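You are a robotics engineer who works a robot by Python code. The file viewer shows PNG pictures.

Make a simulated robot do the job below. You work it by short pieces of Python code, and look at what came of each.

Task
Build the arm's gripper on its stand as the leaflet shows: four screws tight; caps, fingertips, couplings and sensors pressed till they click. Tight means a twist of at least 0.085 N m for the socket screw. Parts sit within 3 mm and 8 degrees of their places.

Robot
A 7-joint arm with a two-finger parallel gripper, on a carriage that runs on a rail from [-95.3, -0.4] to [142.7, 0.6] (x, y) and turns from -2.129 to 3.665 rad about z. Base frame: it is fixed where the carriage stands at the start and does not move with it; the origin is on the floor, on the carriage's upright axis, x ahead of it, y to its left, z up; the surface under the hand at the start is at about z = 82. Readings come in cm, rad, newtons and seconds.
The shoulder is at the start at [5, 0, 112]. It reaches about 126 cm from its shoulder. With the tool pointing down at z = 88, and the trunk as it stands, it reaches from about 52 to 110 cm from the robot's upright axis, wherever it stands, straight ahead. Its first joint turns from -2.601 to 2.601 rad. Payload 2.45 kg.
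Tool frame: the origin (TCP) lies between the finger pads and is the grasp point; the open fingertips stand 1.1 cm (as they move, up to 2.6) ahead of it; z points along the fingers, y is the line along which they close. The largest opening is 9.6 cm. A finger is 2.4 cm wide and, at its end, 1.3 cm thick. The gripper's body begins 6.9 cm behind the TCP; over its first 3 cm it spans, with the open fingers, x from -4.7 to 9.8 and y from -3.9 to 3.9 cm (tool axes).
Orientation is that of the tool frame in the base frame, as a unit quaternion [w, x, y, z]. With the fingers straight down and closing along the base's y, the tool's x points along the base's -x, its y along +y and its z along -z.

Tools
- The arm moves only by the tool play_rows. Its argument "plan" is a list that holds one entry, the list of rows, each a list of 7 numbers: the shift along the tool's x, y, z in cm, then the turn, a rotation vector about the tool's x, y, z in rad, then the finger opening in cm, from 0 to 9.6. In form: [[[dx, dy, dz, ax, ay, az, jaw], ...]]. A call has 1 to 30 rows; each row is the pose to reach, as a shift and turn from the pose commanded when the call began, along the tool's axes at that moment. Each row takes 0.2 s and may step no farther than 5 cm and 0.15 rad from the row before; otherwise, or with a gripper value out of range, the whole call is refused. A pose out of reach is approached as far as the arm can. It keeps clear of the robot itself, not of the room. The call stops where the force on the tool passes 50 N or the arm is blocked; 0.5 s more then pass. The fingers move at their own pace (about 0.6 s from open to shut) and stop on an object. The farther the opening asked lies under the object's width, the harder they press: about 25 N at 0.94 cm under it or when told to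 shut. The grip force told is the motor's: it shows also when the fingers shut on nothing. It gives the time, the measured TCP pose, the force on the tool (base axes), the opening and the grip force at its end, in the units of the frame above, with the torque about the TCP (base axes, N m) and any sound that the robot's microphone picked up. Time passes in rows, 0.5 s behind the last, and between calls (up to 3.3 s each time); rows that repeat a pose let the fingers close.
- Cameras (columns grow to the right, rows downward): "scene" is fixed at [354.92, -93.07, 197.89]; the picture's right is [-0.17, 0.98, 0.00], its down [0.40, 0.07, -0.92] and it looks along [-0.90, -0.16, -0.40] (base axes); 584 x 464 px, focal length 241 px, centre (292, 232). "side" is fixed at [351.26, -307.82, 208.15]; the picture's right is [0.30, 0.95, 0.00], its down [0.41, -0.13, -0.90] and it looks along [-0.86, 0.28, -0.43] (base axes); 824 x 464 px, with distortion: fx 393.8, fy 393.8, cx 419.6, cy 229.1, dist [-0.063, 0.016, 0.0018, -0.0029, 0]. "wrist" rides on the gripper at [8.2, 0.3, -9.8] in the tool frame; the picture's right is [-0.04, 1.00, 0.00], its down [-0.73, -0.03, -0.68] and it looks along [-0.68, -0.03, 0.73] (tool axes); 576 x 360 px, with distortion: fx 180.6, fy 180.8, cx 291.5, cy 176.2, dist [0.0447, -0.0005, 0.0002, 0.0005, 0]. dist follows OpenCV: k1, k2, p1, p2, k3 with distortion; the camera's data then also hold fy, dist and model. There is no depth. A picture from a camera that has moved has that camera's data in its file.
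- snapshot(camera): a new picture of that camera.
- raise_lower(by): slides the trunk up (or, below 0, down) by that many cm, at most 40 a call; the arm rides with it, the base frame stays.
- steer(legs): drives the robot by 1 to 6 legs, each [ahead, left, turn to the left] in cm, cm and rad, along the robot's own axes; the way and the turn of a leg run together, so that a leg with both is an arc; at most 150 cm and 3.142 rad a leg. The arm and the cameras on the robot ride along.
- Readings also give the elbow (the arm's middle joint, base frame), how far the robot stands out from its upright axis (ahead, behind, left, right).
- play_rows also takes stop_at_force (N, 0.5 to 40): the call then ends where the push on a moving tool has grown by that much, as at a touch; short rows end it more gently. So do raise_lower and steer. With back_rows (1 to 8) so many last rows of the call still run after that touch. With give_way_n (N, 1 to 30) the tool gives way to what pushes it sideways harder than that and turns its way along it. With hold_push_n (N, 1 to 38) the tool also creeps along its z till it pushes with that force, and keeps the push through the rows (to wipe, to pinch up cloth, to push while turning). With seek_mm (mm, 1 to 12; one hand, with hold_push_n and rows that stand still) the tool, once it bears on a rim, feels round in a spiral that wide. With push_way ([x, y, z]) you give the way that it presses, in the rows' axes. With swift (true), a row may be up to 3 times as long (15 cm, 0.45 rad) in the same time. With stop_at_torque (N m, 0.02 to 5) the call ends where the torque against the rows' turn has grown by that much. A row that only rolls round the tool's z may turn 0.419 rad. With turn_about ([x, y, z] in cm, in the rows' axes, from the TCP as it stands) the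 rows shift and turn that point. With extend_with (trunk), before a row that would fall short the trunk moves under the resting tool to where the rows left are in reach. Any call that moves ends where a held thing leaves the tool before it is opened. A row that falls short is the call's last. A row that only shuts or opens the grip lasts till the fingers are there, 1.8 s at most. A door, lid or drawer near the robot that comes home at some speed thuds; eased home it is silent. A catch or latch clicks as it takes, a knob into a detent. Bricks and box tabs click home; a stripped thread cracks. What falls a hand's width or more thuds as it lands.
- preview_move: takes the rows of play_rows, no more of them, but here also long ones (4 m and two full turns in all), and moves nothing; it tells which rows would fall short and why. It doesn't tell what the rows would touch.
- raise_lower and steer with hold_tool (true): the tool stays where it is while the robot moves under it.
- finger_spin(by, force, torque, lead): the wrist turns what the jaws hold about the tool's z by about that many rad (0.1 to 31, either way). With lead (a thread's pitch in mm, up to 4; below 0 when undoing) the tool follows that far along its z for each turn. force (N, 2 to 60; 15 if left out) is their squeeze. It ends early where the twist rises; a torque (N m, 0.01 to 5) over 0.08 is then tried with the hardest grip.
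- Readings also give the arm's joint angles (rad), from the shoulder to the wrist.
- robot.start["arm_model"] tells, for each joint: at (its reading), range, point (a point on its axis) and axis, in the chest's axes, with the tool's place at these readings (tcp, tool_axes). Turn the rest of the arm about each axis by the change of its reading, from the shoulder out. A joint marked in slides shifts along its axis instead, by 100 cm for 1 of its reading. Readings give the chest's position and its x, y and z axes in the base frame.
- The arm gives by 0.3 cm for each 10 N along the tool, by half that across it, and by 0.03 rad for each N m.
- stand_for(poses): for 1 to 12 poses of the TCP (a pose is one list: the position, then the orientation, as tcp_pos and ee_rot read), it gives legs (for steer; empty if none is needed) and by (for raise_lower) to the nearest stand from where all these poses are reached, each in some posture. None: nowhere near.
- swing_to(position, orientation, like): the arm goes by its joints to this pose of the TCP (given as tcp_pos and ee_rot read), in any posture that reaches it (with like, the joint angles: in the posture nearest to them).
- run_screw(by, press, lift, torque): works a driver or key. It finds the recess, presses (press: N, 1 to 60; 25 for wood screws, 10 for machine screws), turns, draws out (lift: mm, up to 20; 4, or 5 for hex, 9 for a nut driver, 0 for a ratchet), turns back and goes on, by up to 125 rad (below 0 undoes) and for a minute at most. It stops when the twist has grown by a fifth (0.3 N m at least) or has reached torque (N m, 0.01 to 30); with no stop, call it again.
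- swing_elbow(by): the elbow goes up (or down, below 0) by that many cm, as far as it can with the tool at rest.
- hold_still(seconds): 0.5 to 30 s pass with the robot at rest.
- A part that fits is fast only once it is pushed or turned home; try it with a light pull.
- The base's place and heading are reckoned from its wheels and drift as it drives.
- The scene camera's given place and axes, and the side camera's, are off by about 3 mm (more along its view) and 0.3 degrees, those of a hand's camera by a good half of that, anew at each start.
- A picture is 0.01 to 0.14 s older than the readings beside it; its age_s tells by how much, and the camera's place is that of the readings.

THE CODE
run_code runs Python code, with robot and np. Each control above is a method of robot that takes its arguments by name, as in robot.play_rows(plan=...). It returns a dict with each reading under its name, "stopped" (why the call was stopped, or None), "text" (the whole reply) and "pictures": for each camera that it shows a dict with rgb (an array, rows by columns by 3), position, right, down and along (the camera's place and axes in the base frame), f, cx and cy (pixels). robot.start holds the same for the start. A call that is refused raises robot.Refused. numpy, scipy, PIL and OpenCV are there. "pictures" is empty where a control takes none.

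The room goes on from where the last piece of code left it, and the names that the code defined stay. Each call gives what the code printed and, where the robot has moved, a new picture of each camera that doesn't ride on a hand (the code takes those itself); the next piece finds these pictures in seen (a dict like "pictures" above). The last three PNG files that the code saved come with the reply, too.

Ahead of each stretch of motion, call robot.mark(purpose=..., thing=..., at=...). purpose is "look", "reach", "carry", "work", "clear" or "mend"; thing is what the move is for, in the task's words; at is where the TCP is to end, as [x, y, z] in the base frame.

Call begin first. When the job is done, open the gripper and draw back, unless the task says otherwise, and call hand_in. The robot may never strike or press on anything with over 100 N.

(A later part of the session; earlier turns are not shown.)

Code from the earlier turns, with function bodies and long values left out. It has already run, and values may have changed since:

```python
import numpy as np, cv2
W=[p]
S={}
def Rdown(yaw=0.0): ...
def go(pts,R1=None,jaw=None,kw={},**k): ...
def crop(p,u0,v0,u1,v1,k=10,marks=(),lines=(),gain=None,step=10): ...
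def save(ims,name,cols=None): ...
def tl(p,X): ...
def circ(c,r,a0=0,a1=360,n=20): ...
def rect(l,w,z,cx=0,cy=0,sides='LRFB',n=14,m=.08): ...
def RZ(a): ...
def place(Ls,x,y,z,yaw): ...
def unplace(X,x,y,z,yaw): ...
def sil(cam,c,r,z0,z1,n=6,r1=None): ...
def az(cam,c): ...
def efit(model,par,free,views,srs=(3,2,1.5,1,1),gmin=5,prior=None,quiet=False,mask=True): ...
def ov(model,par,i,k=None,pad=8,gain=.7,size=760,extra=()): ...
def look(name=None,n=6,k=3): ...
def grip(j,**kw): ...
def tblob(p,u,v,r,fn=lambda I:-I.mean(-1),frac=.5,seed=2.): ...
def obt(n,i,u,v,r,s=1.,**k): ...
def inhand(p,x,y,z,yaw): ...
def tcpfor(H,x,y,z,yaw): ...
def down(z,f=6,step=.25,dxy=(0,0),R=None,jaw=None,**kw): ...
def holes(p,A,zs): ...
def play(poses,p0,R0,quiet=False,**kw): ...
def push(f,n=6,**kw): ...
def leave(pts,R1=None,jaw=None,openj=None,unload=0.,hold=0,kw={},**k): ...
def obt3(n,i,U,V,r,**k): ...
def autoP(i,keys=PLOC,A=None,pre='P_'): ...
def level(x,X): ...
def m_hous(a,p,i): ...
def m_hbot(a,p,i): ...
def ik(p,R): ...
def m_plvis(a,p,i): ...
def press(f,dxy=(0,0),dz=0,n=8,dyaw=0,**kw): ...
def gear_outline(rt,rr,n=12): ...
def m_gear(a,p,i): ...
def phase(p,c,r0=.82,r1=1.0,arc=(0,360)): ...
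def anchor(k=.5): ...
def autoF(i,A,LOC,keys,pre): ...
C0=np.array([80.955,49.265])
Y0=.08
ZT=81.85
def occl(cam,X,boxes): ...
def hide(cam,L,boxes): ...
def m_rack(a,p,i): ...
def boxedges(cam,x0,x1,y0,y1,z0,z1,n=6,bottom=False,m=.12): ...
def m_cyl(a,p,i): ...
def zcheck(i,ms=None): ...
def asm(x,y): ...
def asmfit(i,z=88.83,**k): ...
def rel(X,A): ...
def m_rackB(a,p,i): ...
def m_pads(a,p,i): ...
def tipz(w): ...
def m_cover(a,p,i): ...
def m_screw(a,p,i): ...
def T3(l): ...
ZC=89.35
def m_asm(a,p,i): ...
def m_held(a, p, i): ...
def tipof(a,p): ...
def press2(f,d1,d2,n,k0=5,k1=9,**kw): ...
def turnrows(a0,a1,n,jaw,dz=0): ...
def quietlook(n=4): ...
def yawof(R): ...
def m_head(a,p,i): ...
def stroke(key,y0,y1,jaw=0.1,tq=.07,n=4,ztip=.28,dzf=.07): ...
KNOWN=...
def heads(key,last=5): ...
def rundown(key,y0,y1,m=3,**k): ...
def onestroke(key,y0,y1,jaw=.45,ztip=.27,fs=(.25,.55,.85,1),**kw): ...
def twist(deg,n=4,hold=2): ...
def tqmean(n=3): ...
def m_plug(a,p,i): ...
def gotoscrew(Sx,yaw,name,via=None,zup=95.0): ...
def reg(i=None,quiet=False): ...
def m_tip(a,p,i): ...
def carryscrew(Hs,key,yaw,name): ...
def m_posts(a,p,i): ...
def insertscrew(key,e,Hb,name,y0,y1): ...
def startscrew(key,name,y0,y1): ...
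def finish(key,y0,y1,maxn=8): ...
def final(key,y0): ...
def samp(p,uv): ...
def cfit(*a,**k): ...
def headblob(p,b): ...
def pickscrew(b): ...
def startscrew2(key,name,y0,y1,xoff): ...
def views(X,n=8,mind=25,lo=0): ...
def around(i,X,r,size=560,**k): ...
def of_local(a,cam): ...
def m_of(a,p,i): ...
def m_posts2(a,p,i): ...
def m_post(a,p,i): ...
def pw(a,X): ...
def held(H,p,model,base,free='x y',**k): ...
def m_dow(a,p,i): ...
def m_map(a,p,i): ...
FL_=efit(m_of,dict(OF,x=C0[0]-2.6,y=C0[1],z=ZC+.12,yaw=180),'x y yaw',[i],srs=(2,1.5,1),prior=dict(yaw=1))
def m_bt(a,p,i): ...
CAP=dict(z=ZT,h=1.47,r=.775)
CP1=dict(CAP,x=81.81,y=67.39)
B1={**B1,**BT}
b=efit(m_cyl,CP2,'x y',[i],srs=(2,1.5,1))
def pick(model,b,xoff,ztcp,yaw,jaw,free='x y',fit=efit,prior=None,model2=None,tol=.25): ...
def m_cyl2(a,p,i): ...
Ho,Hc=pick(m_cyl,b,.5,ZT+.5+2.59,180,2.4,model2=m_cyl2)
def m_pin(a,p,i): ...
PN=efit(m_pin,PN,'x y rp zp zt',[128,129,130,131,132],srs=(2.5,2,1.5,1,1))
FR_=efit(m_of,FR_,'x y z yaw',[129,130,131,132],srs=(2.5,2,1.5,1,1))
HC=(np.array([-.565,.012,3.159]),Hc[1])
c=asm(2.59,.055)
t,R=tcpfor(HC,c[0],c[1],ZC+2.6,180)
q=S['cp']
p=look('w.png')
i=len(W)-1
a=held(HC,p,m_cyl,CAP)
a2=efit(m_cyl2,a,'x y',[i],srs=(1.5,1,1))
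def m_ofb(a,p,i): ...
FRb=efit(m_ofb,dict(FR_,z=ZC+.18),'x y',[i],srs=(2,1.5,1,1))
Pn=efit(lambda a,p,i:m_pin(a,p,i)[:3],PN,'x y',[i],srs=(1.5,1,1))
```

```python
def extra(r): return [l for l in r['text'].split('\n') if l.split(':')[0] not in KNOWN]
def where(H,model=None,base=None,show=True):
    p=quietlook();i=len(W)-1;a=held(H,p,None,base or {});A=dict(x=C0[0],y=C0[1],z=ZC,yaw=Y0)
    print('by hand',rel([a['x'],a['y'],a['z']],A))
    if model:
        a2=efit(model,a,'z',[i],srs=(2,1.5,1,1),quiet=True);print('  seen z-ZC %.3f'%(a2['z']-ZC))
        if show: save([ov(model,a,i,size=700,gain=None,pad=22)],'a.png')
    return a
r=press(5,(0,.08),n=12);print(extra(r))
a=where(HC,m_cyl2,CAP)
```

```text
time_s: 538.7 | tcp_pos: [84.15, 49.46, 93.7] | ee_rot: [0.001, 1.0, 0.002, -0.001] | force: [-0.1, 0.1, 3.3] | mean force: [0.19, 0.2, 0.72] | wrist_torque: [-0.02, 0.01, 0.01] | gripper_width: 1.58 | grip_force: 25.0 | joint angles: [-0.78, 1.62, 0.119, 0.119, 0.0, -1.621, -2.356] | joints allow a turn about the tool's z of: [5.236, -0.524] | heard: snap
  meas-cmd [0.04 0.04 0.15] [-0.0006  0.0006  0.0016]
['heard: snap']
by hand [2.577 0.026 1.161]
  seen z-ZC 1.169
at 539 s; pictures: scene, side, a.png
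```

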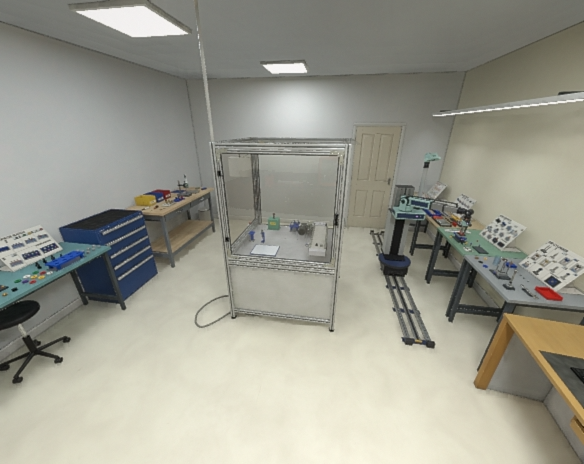

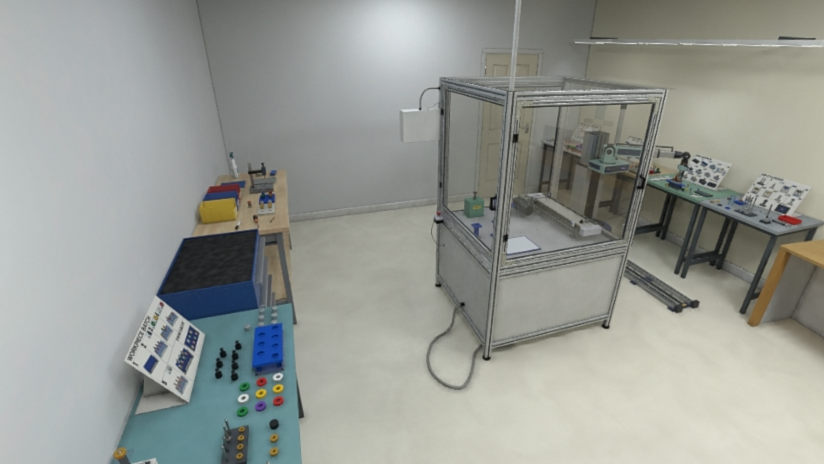

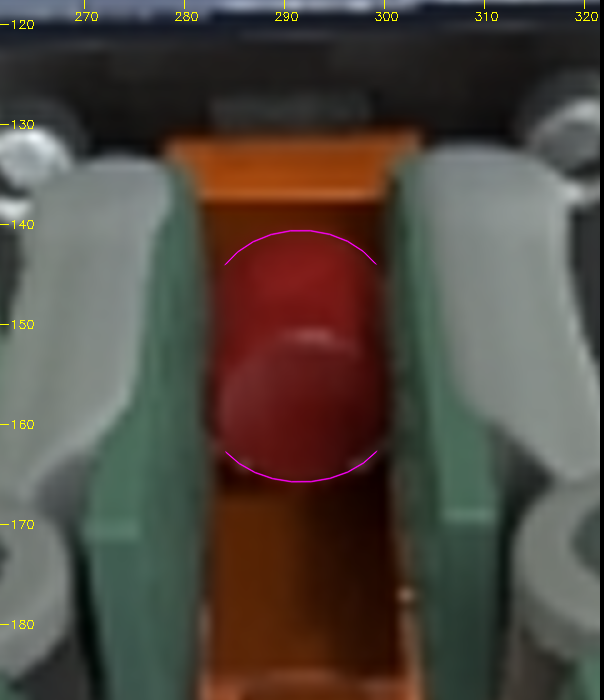

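```python
def pull(dz):
    p0,R0=S['cp'].copy(),S['cR'].copy();z0=S['p'][2]
    r=play([(p0+[0,0,dz],R0,S['jaw'])]*2,p0,R0,quiet=True)
    print('pull F',r['force'],r.get('mean force'),'tcp',r['tcp_pos'],extra(r),r['stopped']);return r
robot.mark(purpose="work",thing="red cap",at=(S['p']+[0,0,.05]).tolist())
r=pull(.2)
a=where(HC,m_cyl2,CAP)
```

```text
pull F [-0.2, 0.8, 0.0] None tcp [84.22, 49.39, 93.74] [] None
by hand [ 2.597 -0.019  1.202]
  seen z-ZC 1.215
at 539 s; pictures: scene, side, a.png
```

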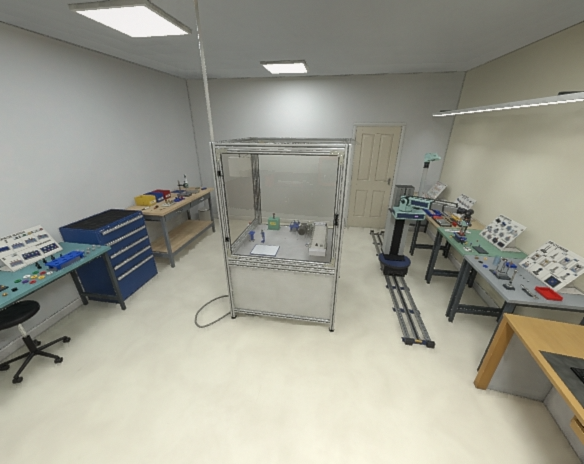

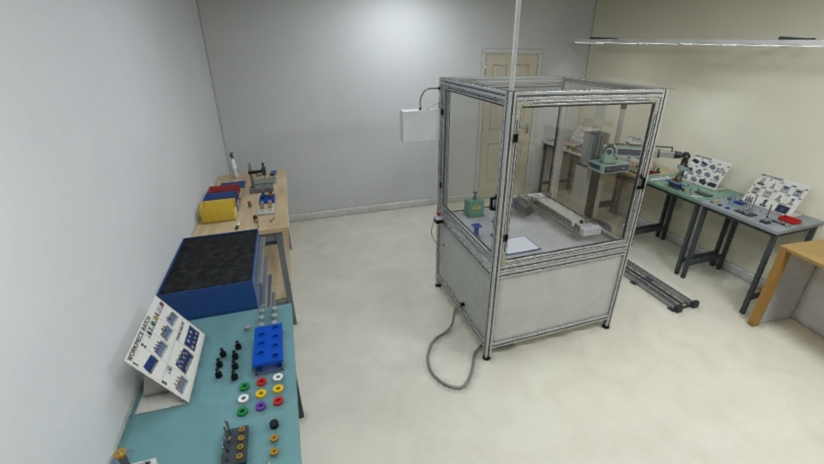

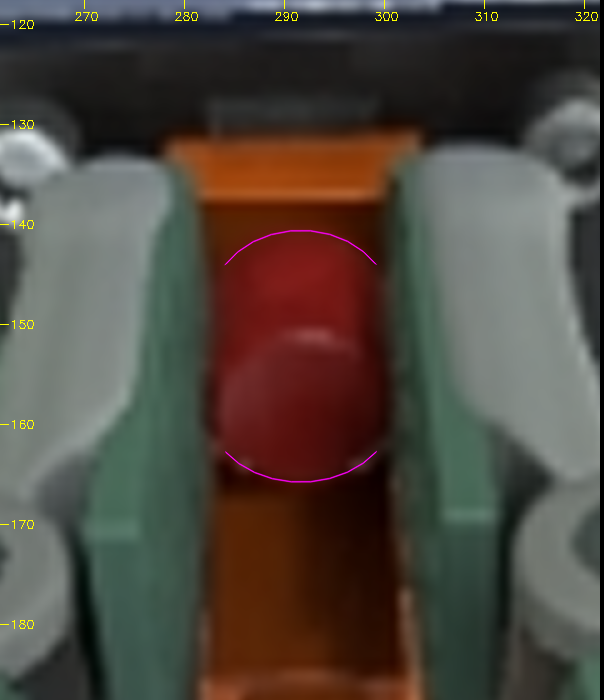

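```python
r=pull(.15)
a=where(HC,m_cyl2,CAP,show=False)
save([crop(W[i],255,100,325,180,8) for i in (-3,-2,-1)],'a.png')
```

```text
pull F [-0.6, 1.5, -3.2] None tcp [84.24, 49.39, 93.79] [] None
by hand [ 2.609 -0.026  1.234]
  seen z-ZC 1.243
at 540 s; pictures: scene, side, a.png
```

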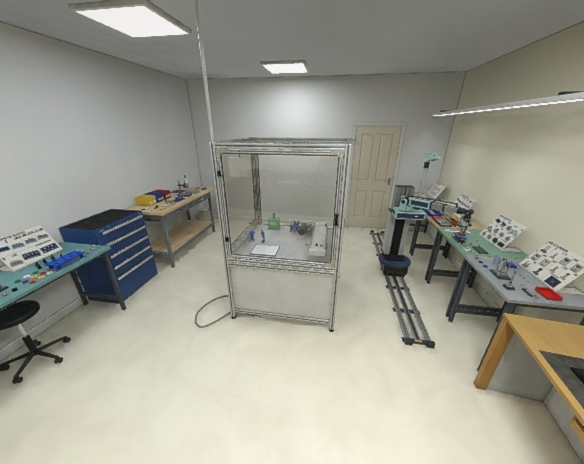

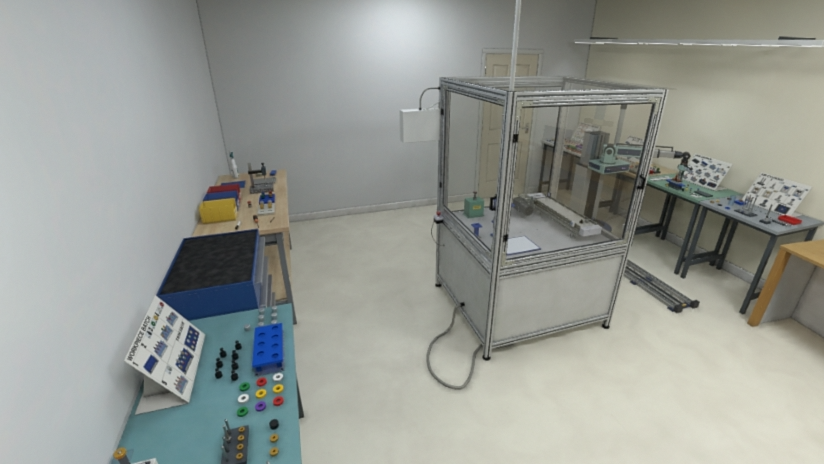

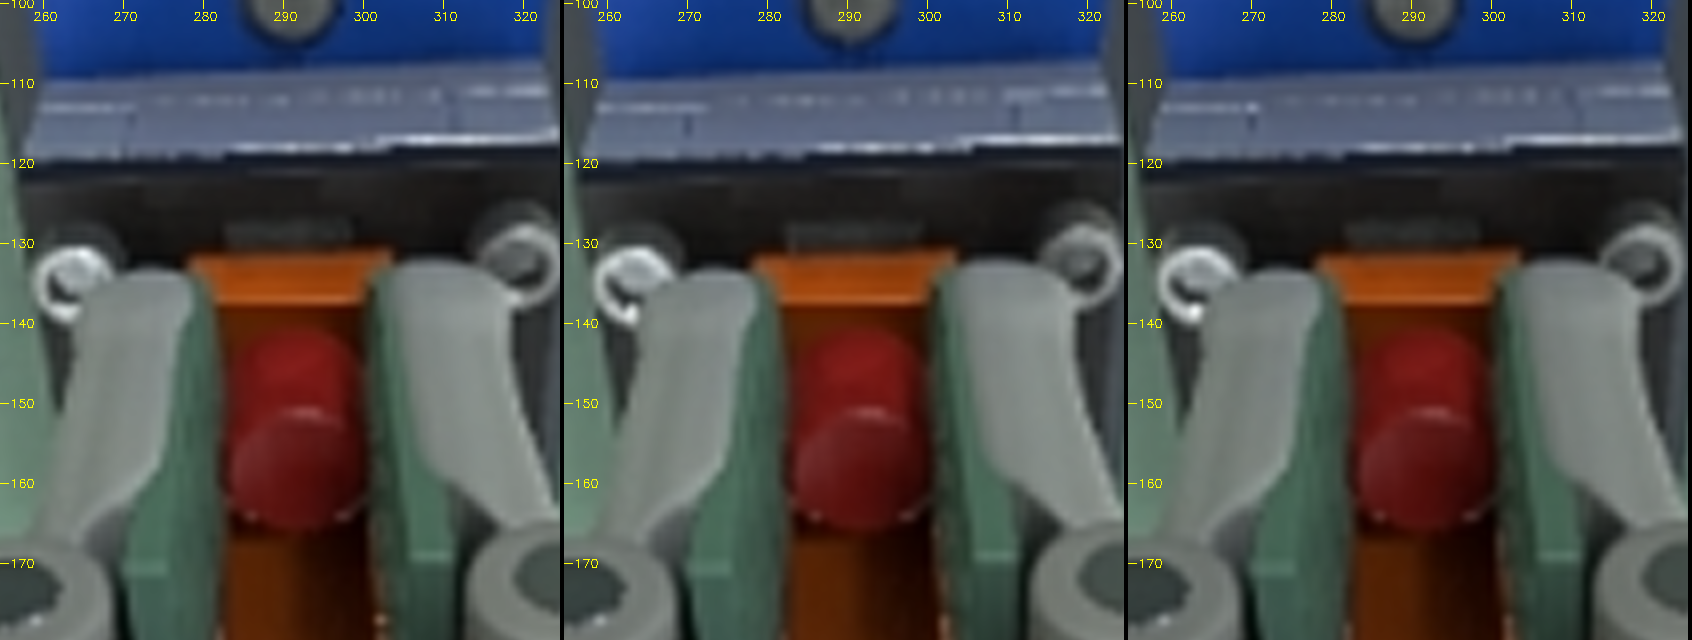

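```python
def depart(name,pts,openj,R1=None,jaw=None,unload=-.08,**k):
    return leave(pts,R1,jaw,openj=openj,unload=unload,**k)
q=S['cp'].copy();t=np.array([CP1['x'],CP1['y']-.5,ZT+.5+2.59])
robot.mark(purpose="clear",thing="red cap",at=[q[0]+.3,q[1],95.8])
leave([[q[0]+.3,q[1],95.8]],openj=2.6,v=2.5,unload=-.08)
p=quietlook();anchor(.5);i=len(W)-1
cR=efit(m_cyl,dict(CAP,x=C0[0]+2.58,y=C0[1]+.03,z=ZC+1.15),'x y',[i],srs=(2,1.5,1));print('cap',cR['x']-C0[0],cR['y']-C0[1]);im=ov(m_cyl,cR,i,size=600,gain=None,pad=20)
robot.mark(purpose="reach",thing="red cap",at=t.tolist());q=S['cp'].copy()
go([[q[0]+.2,q[1]+6,96.2],[t[0],t[1],93],[t[0],t[1],87.0]],Rdown(90),jaw=2.8,rad=4,rs=(.2,.92),w=.148)
p=look('w.png');i=len(W)-1
b=efit(m_cyl,CP1,'x y',[i],srs=(2,1.5,1));save([im,ov(m_cyl,b,i,size=600,gain=None,pad=15)],'a.png')
```

```text
time_s: 541.3 | tcp_pos: [84.63, 49.58, 95.78] | ee_rot: [0.001, 1.0, 0.002, -0.001] | force: [-0.1, 0.1, -1.3] | wrist_torque: [0.0, 0.0, 0.03] | gripper_width: 2.53 | grip_force: 0.3 | joint angles: [-0.777, 1.649, 0.12, 0.12, -0.002, -1.651, -2.358] | joints allow a turn about the tool's z of: [5.236, -0.524]
  meas-cmd [ 0.22  0.16 -0.02] [-0.0006  0.0006  0.0016]
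x=83.529(0.010) y=49.268(0.007) | n 30 rms 0.19
cap 2.574486118473459 0.0030611317888755707
time_s: 545.5 | tcp_pos: [81.75, 66.94, 87.03] | ee_rot: [0.0, -0.705, 0.709, 0.001] | force: [0.6, 0.0, -0.2] | wrist_torque: [0.0, 0.0, 0.03] | gripper_width: 2.77 | grip_force: 0.0 | joint angles: [-0.951, 1.531, 0.178, 0.178, 0.003, -1.532, -0.607] | joints allow a turn about the tool's z of: [3.491, -2.269]
  meas-cmd [-0.06  0.05  0.03] [ 0.0014  0.0014 -0.0057]
W 138 sd 2.45
  T [81.751 66.897 87.036] rot [ 0.14  0.05 89.74] T-cmd [-0.059  0.007  0.036]
x=81.834(0.007) y=67.433(0.008) | n 31 rms 0.23
at 546 s; pictures: scene, side, w.png, a.png
```

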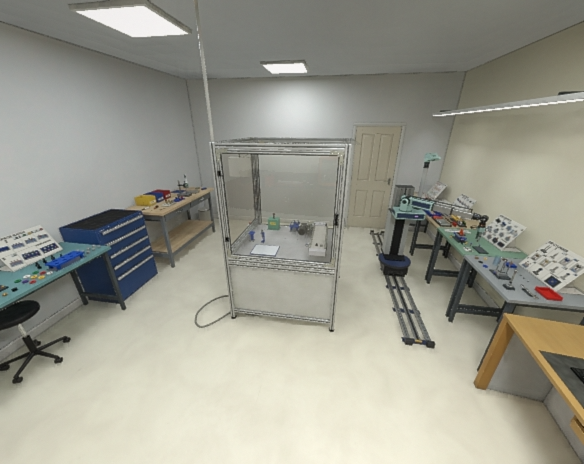

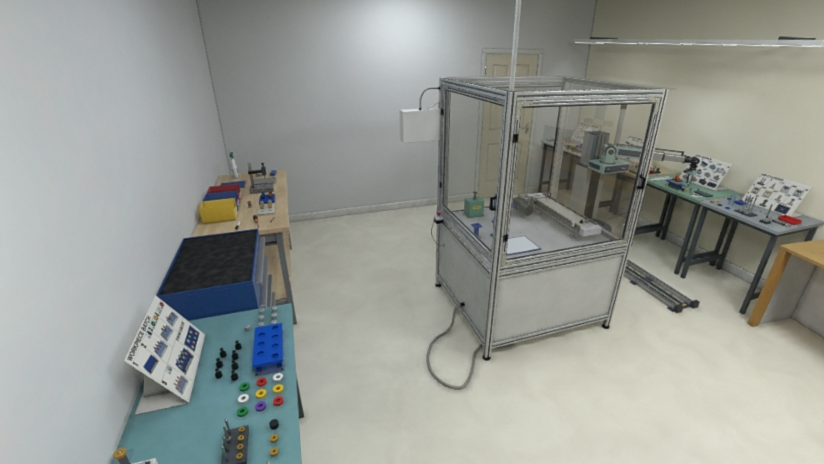

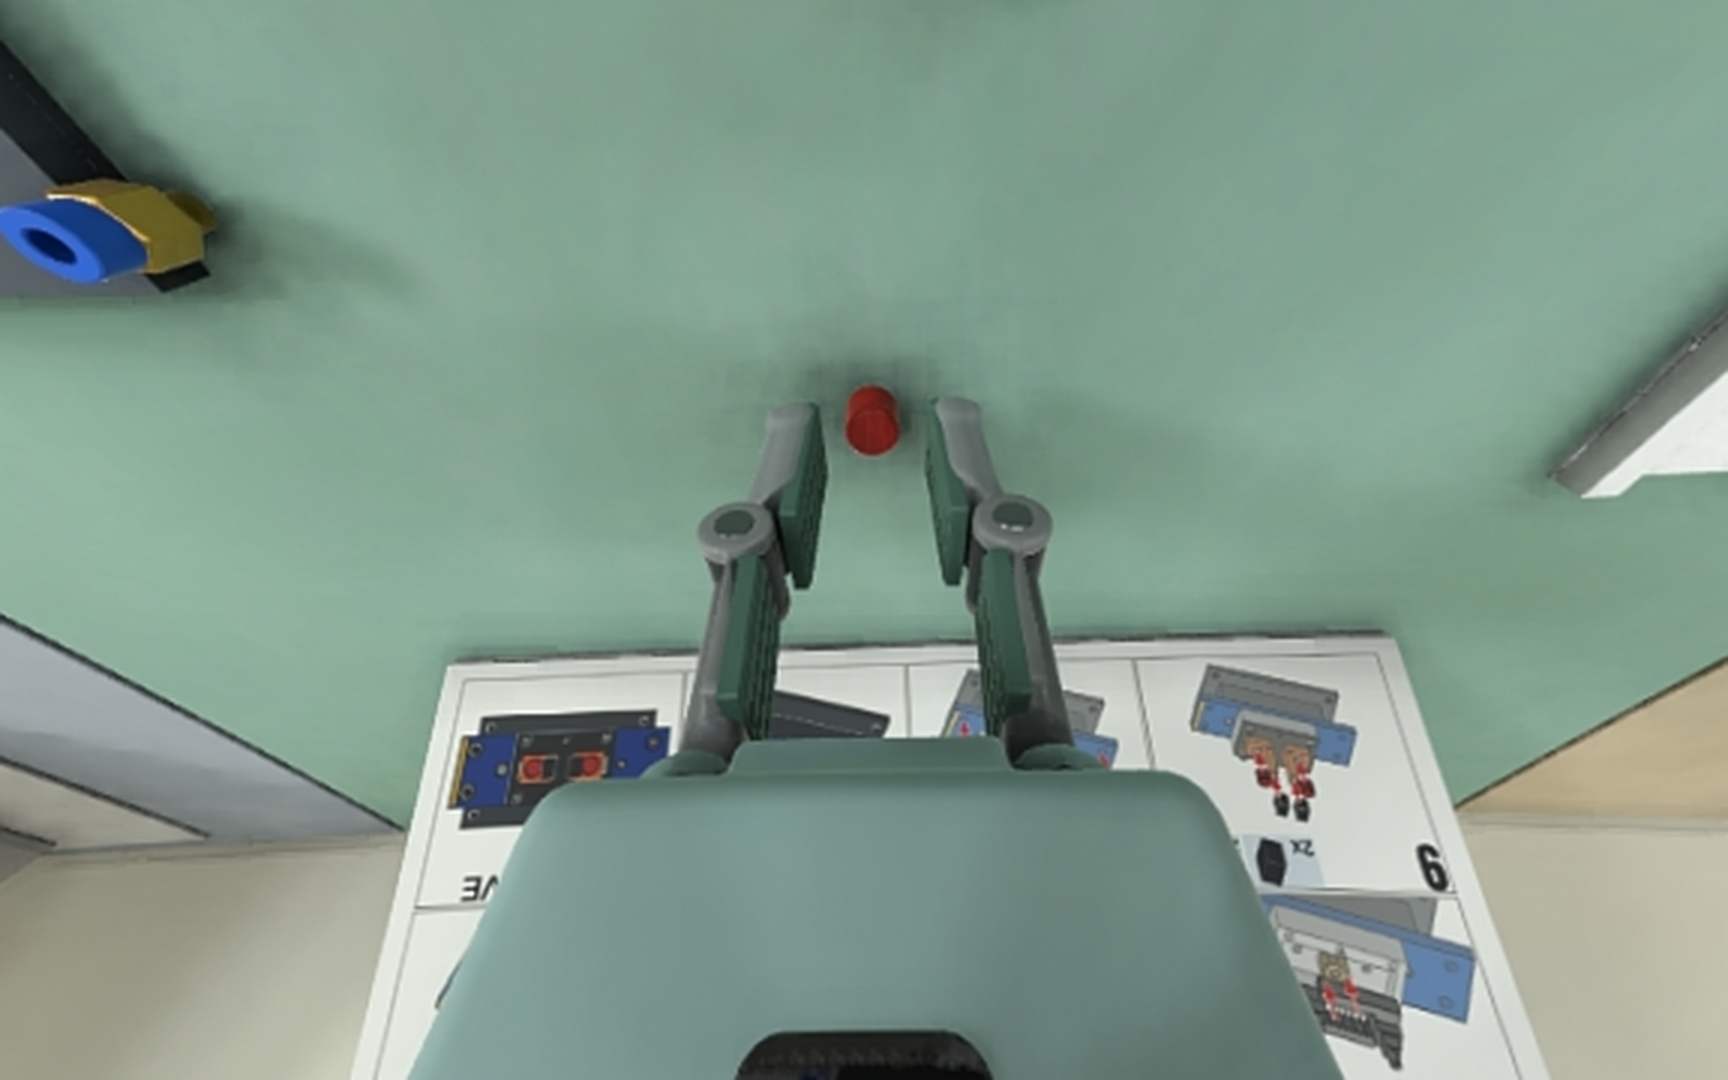

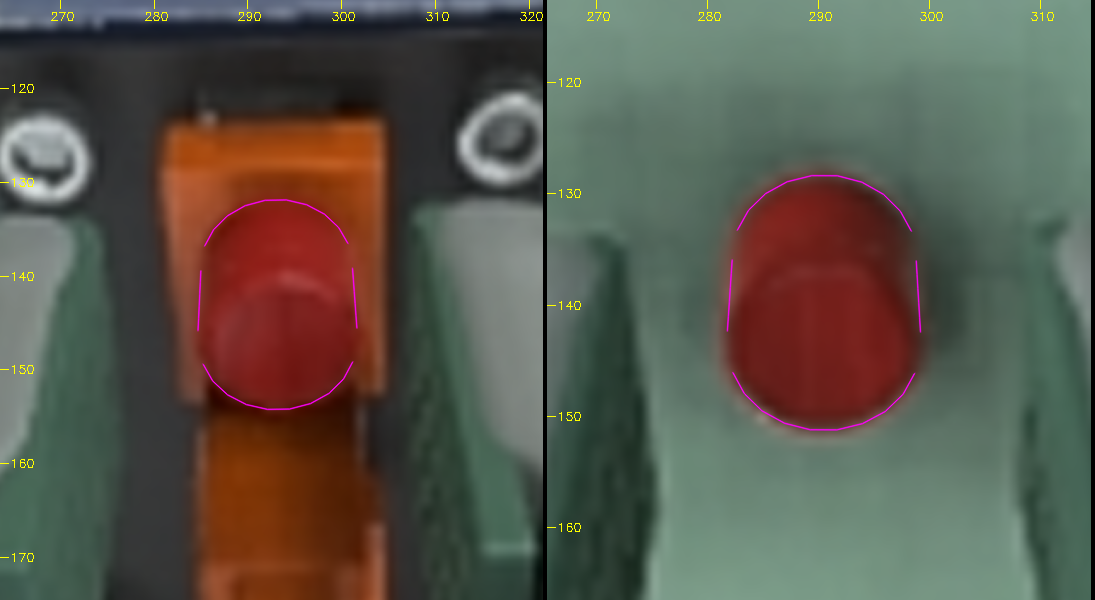

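```python
res=pick(m_cyl,b,.5,ZT+.5+2.59,90,2.4,model2=m_cyl2)
Ho,Hc=res
HC=((Ho[0]*[1,0,1]+Hc[0]*[1,1,1])/2,W[-1]['TR'].T@RZ(yawof(W[-1]['TR'])));print(HC[0])
c=asm(-2.62,0);t,R=tcpfor(HC,c[0],c[1],ZC+2.6,0);print(t,yawof(R))
robot.mark(purpose="carry",thing="red cap",at=[t[0],t[1],ZC+1.15+HC[0][2]])
anchor(.4);q=S['cp']
go([[q[0]-.3,q[1]-1,92],[t[0]-.8,t[1]+7,96],[t[0]-.7,t[1]+1.5,95.9],t],R,rad=4,v=3,rs=(.05,.72),w=.148)
p=look('w.png');i=len(W)-1;reg()
a=held(HC,p,m_cyl,CAP);print({k:round(a[k],3) for k in('x','y','z')});a2=efit(m_cyl2,a,'x y',[i],srs=(1.5,1,1))
FLb=efit(m_ofb,dict(FL_,z=ZC+.18,yaw=180),'x y',[i],srs=(2.5,2,1.5,1,1))
Pn=efit(lambda a,p,i:m_pin(a,p,i)[:3],dict(PN,x=FLb['x']-C0[0],y=FLb['y']-C0[1]),'x y',[i],srs=(1.5,1,1));print('pin',asm(Pn['x'],Pn['y']))
save([ov(m_cyl2,a2,i,size=900,gain=None,pad=15,extra=m_pin(Pn,p,i)+m_ofb(FLb,p,i))],'b.png')
```

```text
time_s: 546.4 | tcp_pos: [81.81, 67.03, 85.0] | ee_rot: [-0.002, 0.71, -0.705, 0.002] | force: [-0.1, -0.2, 0.1] | wrist_torque: [-0.01, -0.01, -0.06] | gripper_width: 2.36 | grip_force: 0.1 | joint angles: [-0.953, 1.504, 0.178, 0.178, -0.002, -1.501, -0.614] | joints allow a turn about the tool's z of: [3.491, -2.269]
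  meas-cmd [-0.06  0.1   0.08] [ 0.0005 -0.0046  0.0048]
W 139 sd 1.14
  T [81.765 66.935 84.989] rot [-0.2  -0.29 90.31] T-cmd [-0.1    0.006  0.067]
x=81.760(0.007) y=67.352(0.008) | n 32 rms 0.25
open [-0.41414973  0.02055568  3.13884587]
time_s: 547.2 | tcp_pos: [81.81, 67.03, 84.99] | ee_rot: [-0.002, 0.71, -0.705, 0.002] | force: [0.1, 0.8, 1.1] | mean force: [-0.02, -0.26, 0.15] | wrist_torque: [0.05, 0.02, -0.02] | gripper_width: 1.61 | grip_force: 25.0 | joint angles: [-0.953, 1.504, 0.178, 0.178, -0.002, -1.501, -0.614] | joints allow a turn about the tool's z of: [3.491, -2.269]
  meas-cmd [-0.06  0.1   0.07] [ 0.0005 -0.0046  0.0048]
W 140 sd 1.18
  T [81.766 66.936 84.979] rot [-0.2  -0.29 90.31] T-cmd [-0.099  0.007  0.057]
x=81.778(0.012) y=67.377(0.007) | n 19 rms 0.12
shut [-0.43837773  0.00245509  3.12958114]
[-0.42626373  0.00122754  3.13421351]
[77.90556366 49.27741565 95.08373905] -0.0003250065732018516
time_s: 551.5 | tcp_pos: [78.03, 49.26, 95.08] | ee_rot: [0.001, 0.002, 1.0, -0.003] | force: [-0.9, 0.5, 0.0] | wrist_torque: [0.01, 0.0, -0.01] | gripper_width: 1.61 | grip_force: 25.1 | joint angles: [-0.845, 1.644, 0.098, 0.098, -0.005, -1.648, 0.855] | joints allow a turn about the tool's z of: [2.094, -3.84]
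  meas-cmd [ 0.12 -0.02 -0.  ] [-0.0005 -0.001  -0.004 ]
W 141 sd 1.83
  T [77.959 49.205 95.08 ] rot [-0.4  -0.08 -0.16] T-cmd [ 0.053 -0.072 -0.004]
x=80.983(0.006) y=49.300(0.008) z=89.413(0.022) yaw=0.118(0.054) | n 68 rms 0.18
{'x': np.float64(78.361), 'y': np.float64(49.148), 'z': np.float64(91.883)}
x=78.400(0.007) y=49.146(0.012) | n 19 rms 0.16
x=78.382(0.005) y=49.258(0.009) | n 37 rms 0.19
x=-2.634(0.012) y=0.031(0.008) | n 17 rms 0.16
pin [78.32066713 49.29271619]
at 551 s; pictures: scene, side, a.png, w.png, b.png
```

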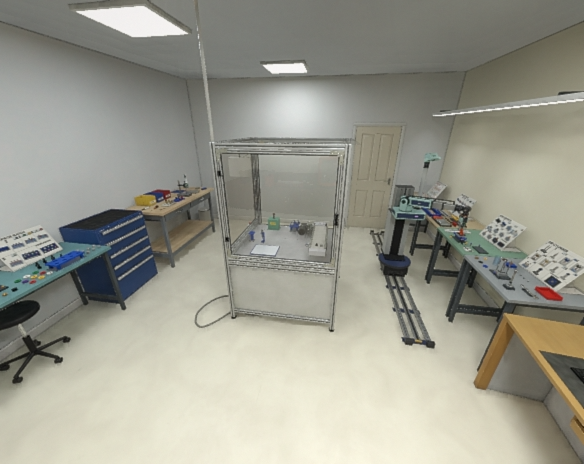

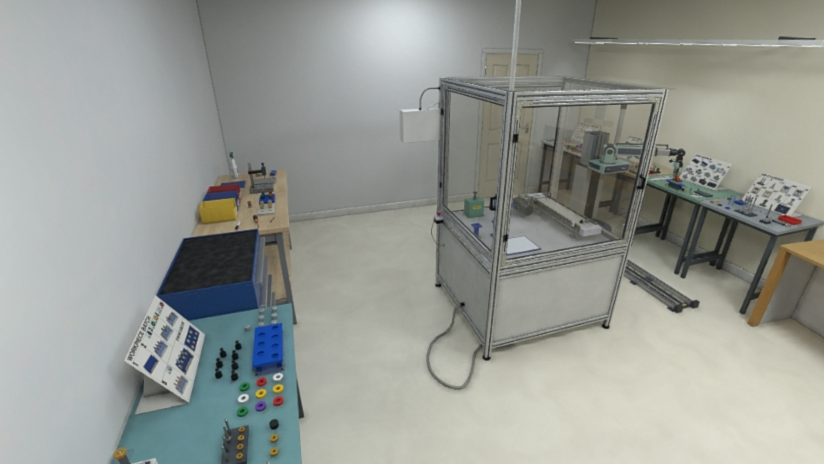

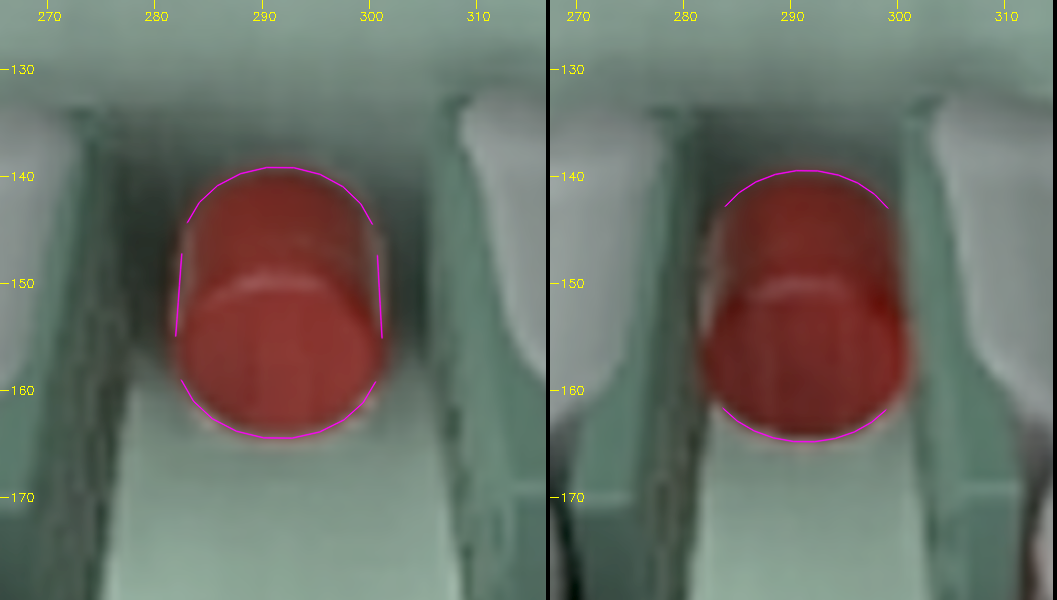

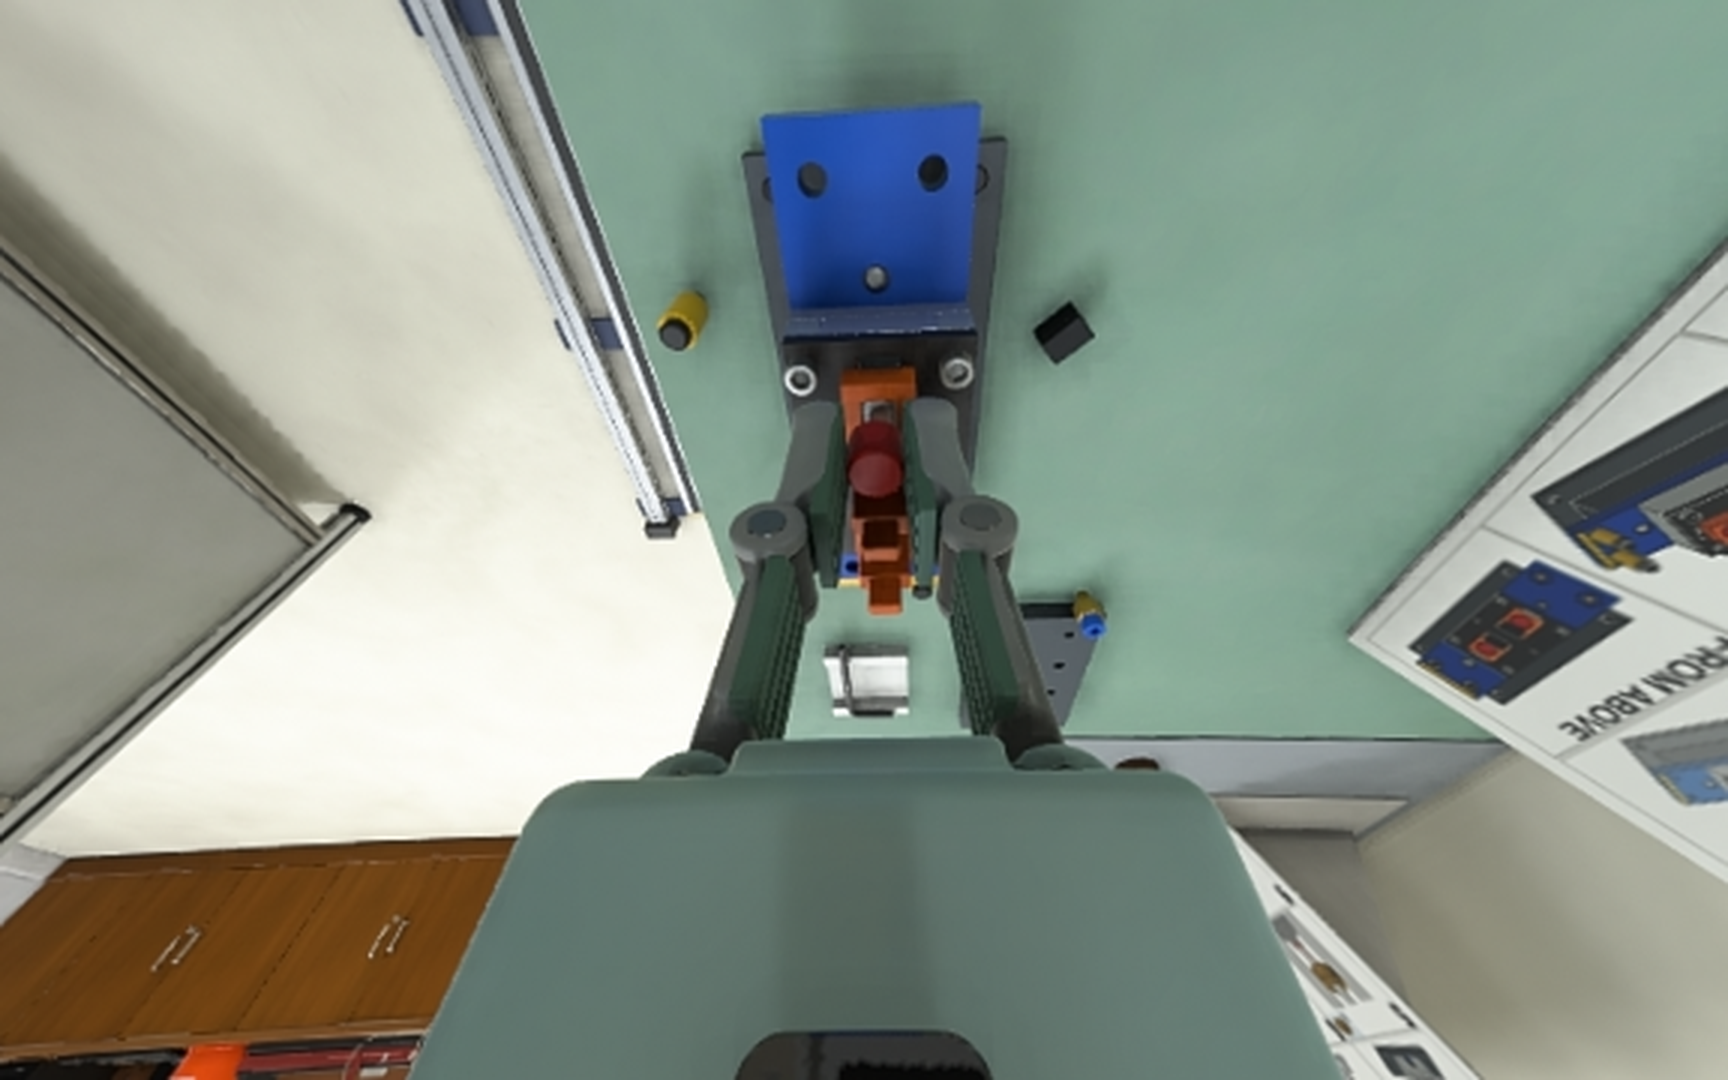

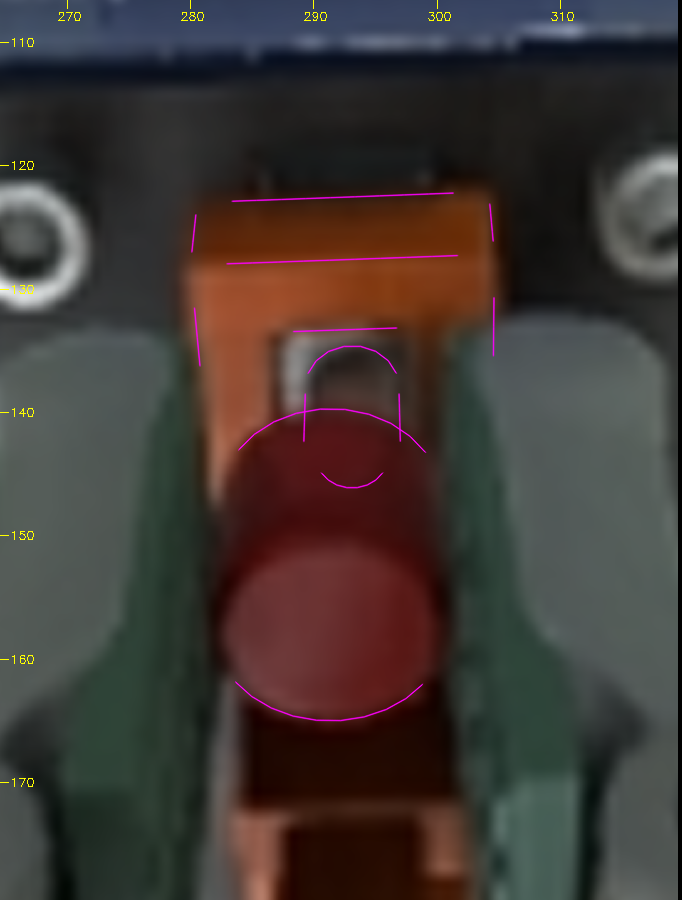

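```python
r=press(5,(-.01,.135),n=12);print(extra(r))
a=where(HC,m_cyl2,CAP)
```

```text
time_s: 554.0 | tcp_pos: [78.0, 49.46, 93.75] | ee_rot: [0.002, 0.002, 1.0, -0.003] | force: [0.3, -0.6, 4.9] | mean force: [-0.03, -0.03, 0.72] | wrist_torque: [0.02, -0.01, 0.0] | gripper_width: 1.61 | grip_force: 24.8 | joint angles: [-0.846, 1.621, 0.098, 0.098, -0.005, -1.625, 0.857] | joints allow a turn about the tool's z of: [2.094, -3.84] | heard: snap
  meas-cmd [0.1  0.05 0.15] [-0.0005 -0.003  -0.004 ]
['heard: snap']
by hand [-2.604  0.008  1.147]
  seen z-ZC 1.217
at 554 s; pictures: scene, side, a.png
```

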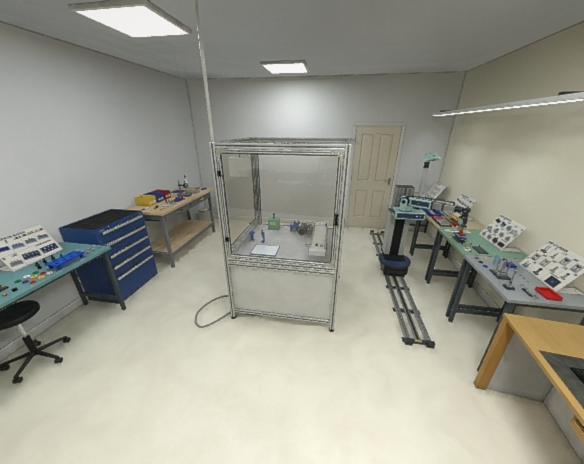

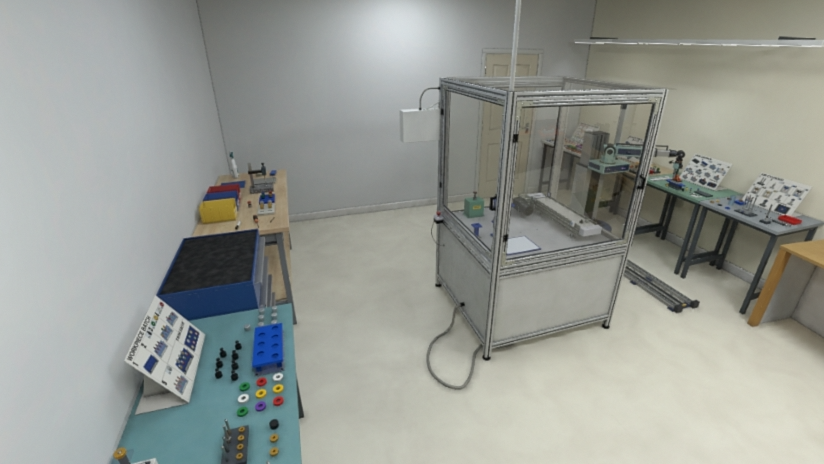

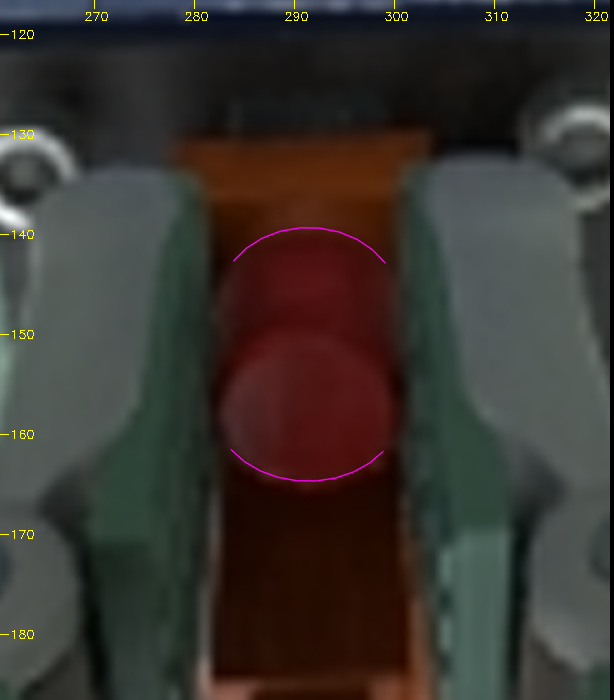

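```python
def pull(dz,dx=0,dy=0):
    p0,R0=S['cp'].copy(),S['cR'].copy()
    r=play([(p0+[dx,dy,dz],R0,S['jaw'])]*2,p0,R0,quiet=True)
    print('pull F',r['force'],'tcp',r['tcp_pos'],extra(r),r['stopped']);return r
robot.mark(purpose="work",thing="red cap",at=(S['p']+[0,0,.05]).tolist())
r=pull(.36,.05)
a=where(HC,m_cyl2,CAP,show=False)
if r['force'][2]<-1.5 and a['z']-ZC<1.35:
    q=S['cp'].copy();t=np.array([B1['x'],B1['y'],ZT+.7+2.59])
    robot.mark(purpose="clear",thing="red cap",at=[q[0]-.3,q[1],95.8])
    leave([[q[0]-.3,q[1],95.8]],openj=2.6,v=2.5,unload=-.08)
    p=quietlook();anchor(.5);i=len(W)-1
    cL=efit(m_cyl,dict(CAP,x=C0[0]-2.58,y=C0[1],z=ZC+1.15),'x y',[i],srs=(2,1.5,1));print('cap',cL['x']-C0[0],cL['y']-C0[1]);im=ov(m_cyl,cL,i,size=600,gain=None,pad=20)
    b=efit(m_bt,B1,'x y yaw',[i],srs=(2,1.5,1))
    robot.mark(purpose="reach",thing="black fingertip",at=t.tolist());q=S['cp'].copy()
    go([[q[0],q[1]+5.5,96],[t[0],t[1],93.5],[t[0],t[1],88.6]],Rdown(B1['yaw']),jaw=2.8,rad=3,rs=(.25,.9),w=.148)
    p=look('w.png');i=len(W)-1
    b=efit(m_bt,B1,'x y yaw',[i],srs=(2,1.5,1));save([im,ov(m_bt,b,i,size=600,gain=.6,pad=15)],'a.png')
```

```text
pull F [0.3, 0.2, -3.2] tcp [77.94, 49.49, 93.72] [] None
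by hand [-2.596  0.015  1.196]
  seen z-ZC 1.263
time_s: 556.0 | tcp_pos: [77.85, 49.34, 95.89] | ee_rot: [0.001, 0.001, 1.0, -0.002] | force: [0.6, -0.8, -0.6] | wrist_torque: [-0.03, -0.02, 0.02] | gripper_width: 2.61 | grip_force: 0.0 | joint angles: [-0.848, 1.656, 0.098, 0.098, -0.005, -1.66, 0.857] | joints allow a turn about the tool's z of: [2.094, -3.84]
  meas-cmd [ 0.2  -0.07  0.09] [ 0.0015 -0.001  -0.002 ]
x=78.388(0.010) y=49.280(0.007) | n 29 rms 0.23
cap -2.5666493482736 0.015416479077991596
x=79.513(0.007) y=56.832(0.006) yaw=41.404(0.591) | n 60 rms 0.12
time_s: 558.9 | tcp_pos: [79.54, 56.77, 88.48] | ee_rot: [0.0, -0.354, 0.935, -0.001] | force: [-0.7, 0.2, 0.6] | wrist_torque: [-0.01, -0.02, -0.02] | gripper_width: 2.75 | grip_force: 0.0 | joint angles: [-0.897, 1.545, 0.131, 0.131, -0.002, -1.546, 0.18] | joints allow a turn about the tool's z of: [2.793, -3.142]
  meas-cmd [-0.04 -0.09 -0.12] [-0.0019 -0.0007  0.0049]
W 145 sd 2.93
  T [79.552 56.687 88.462] rot [-0.17  0.03 41.48] T-cmd [-0.033 -0.176 -0.138]
x=79.579(0.006) y=56.859(0.006) yaw=42.126(0.585) | n 48 rms 0.16
at 559 s; pictures: scene, side, w.png, a.png
```

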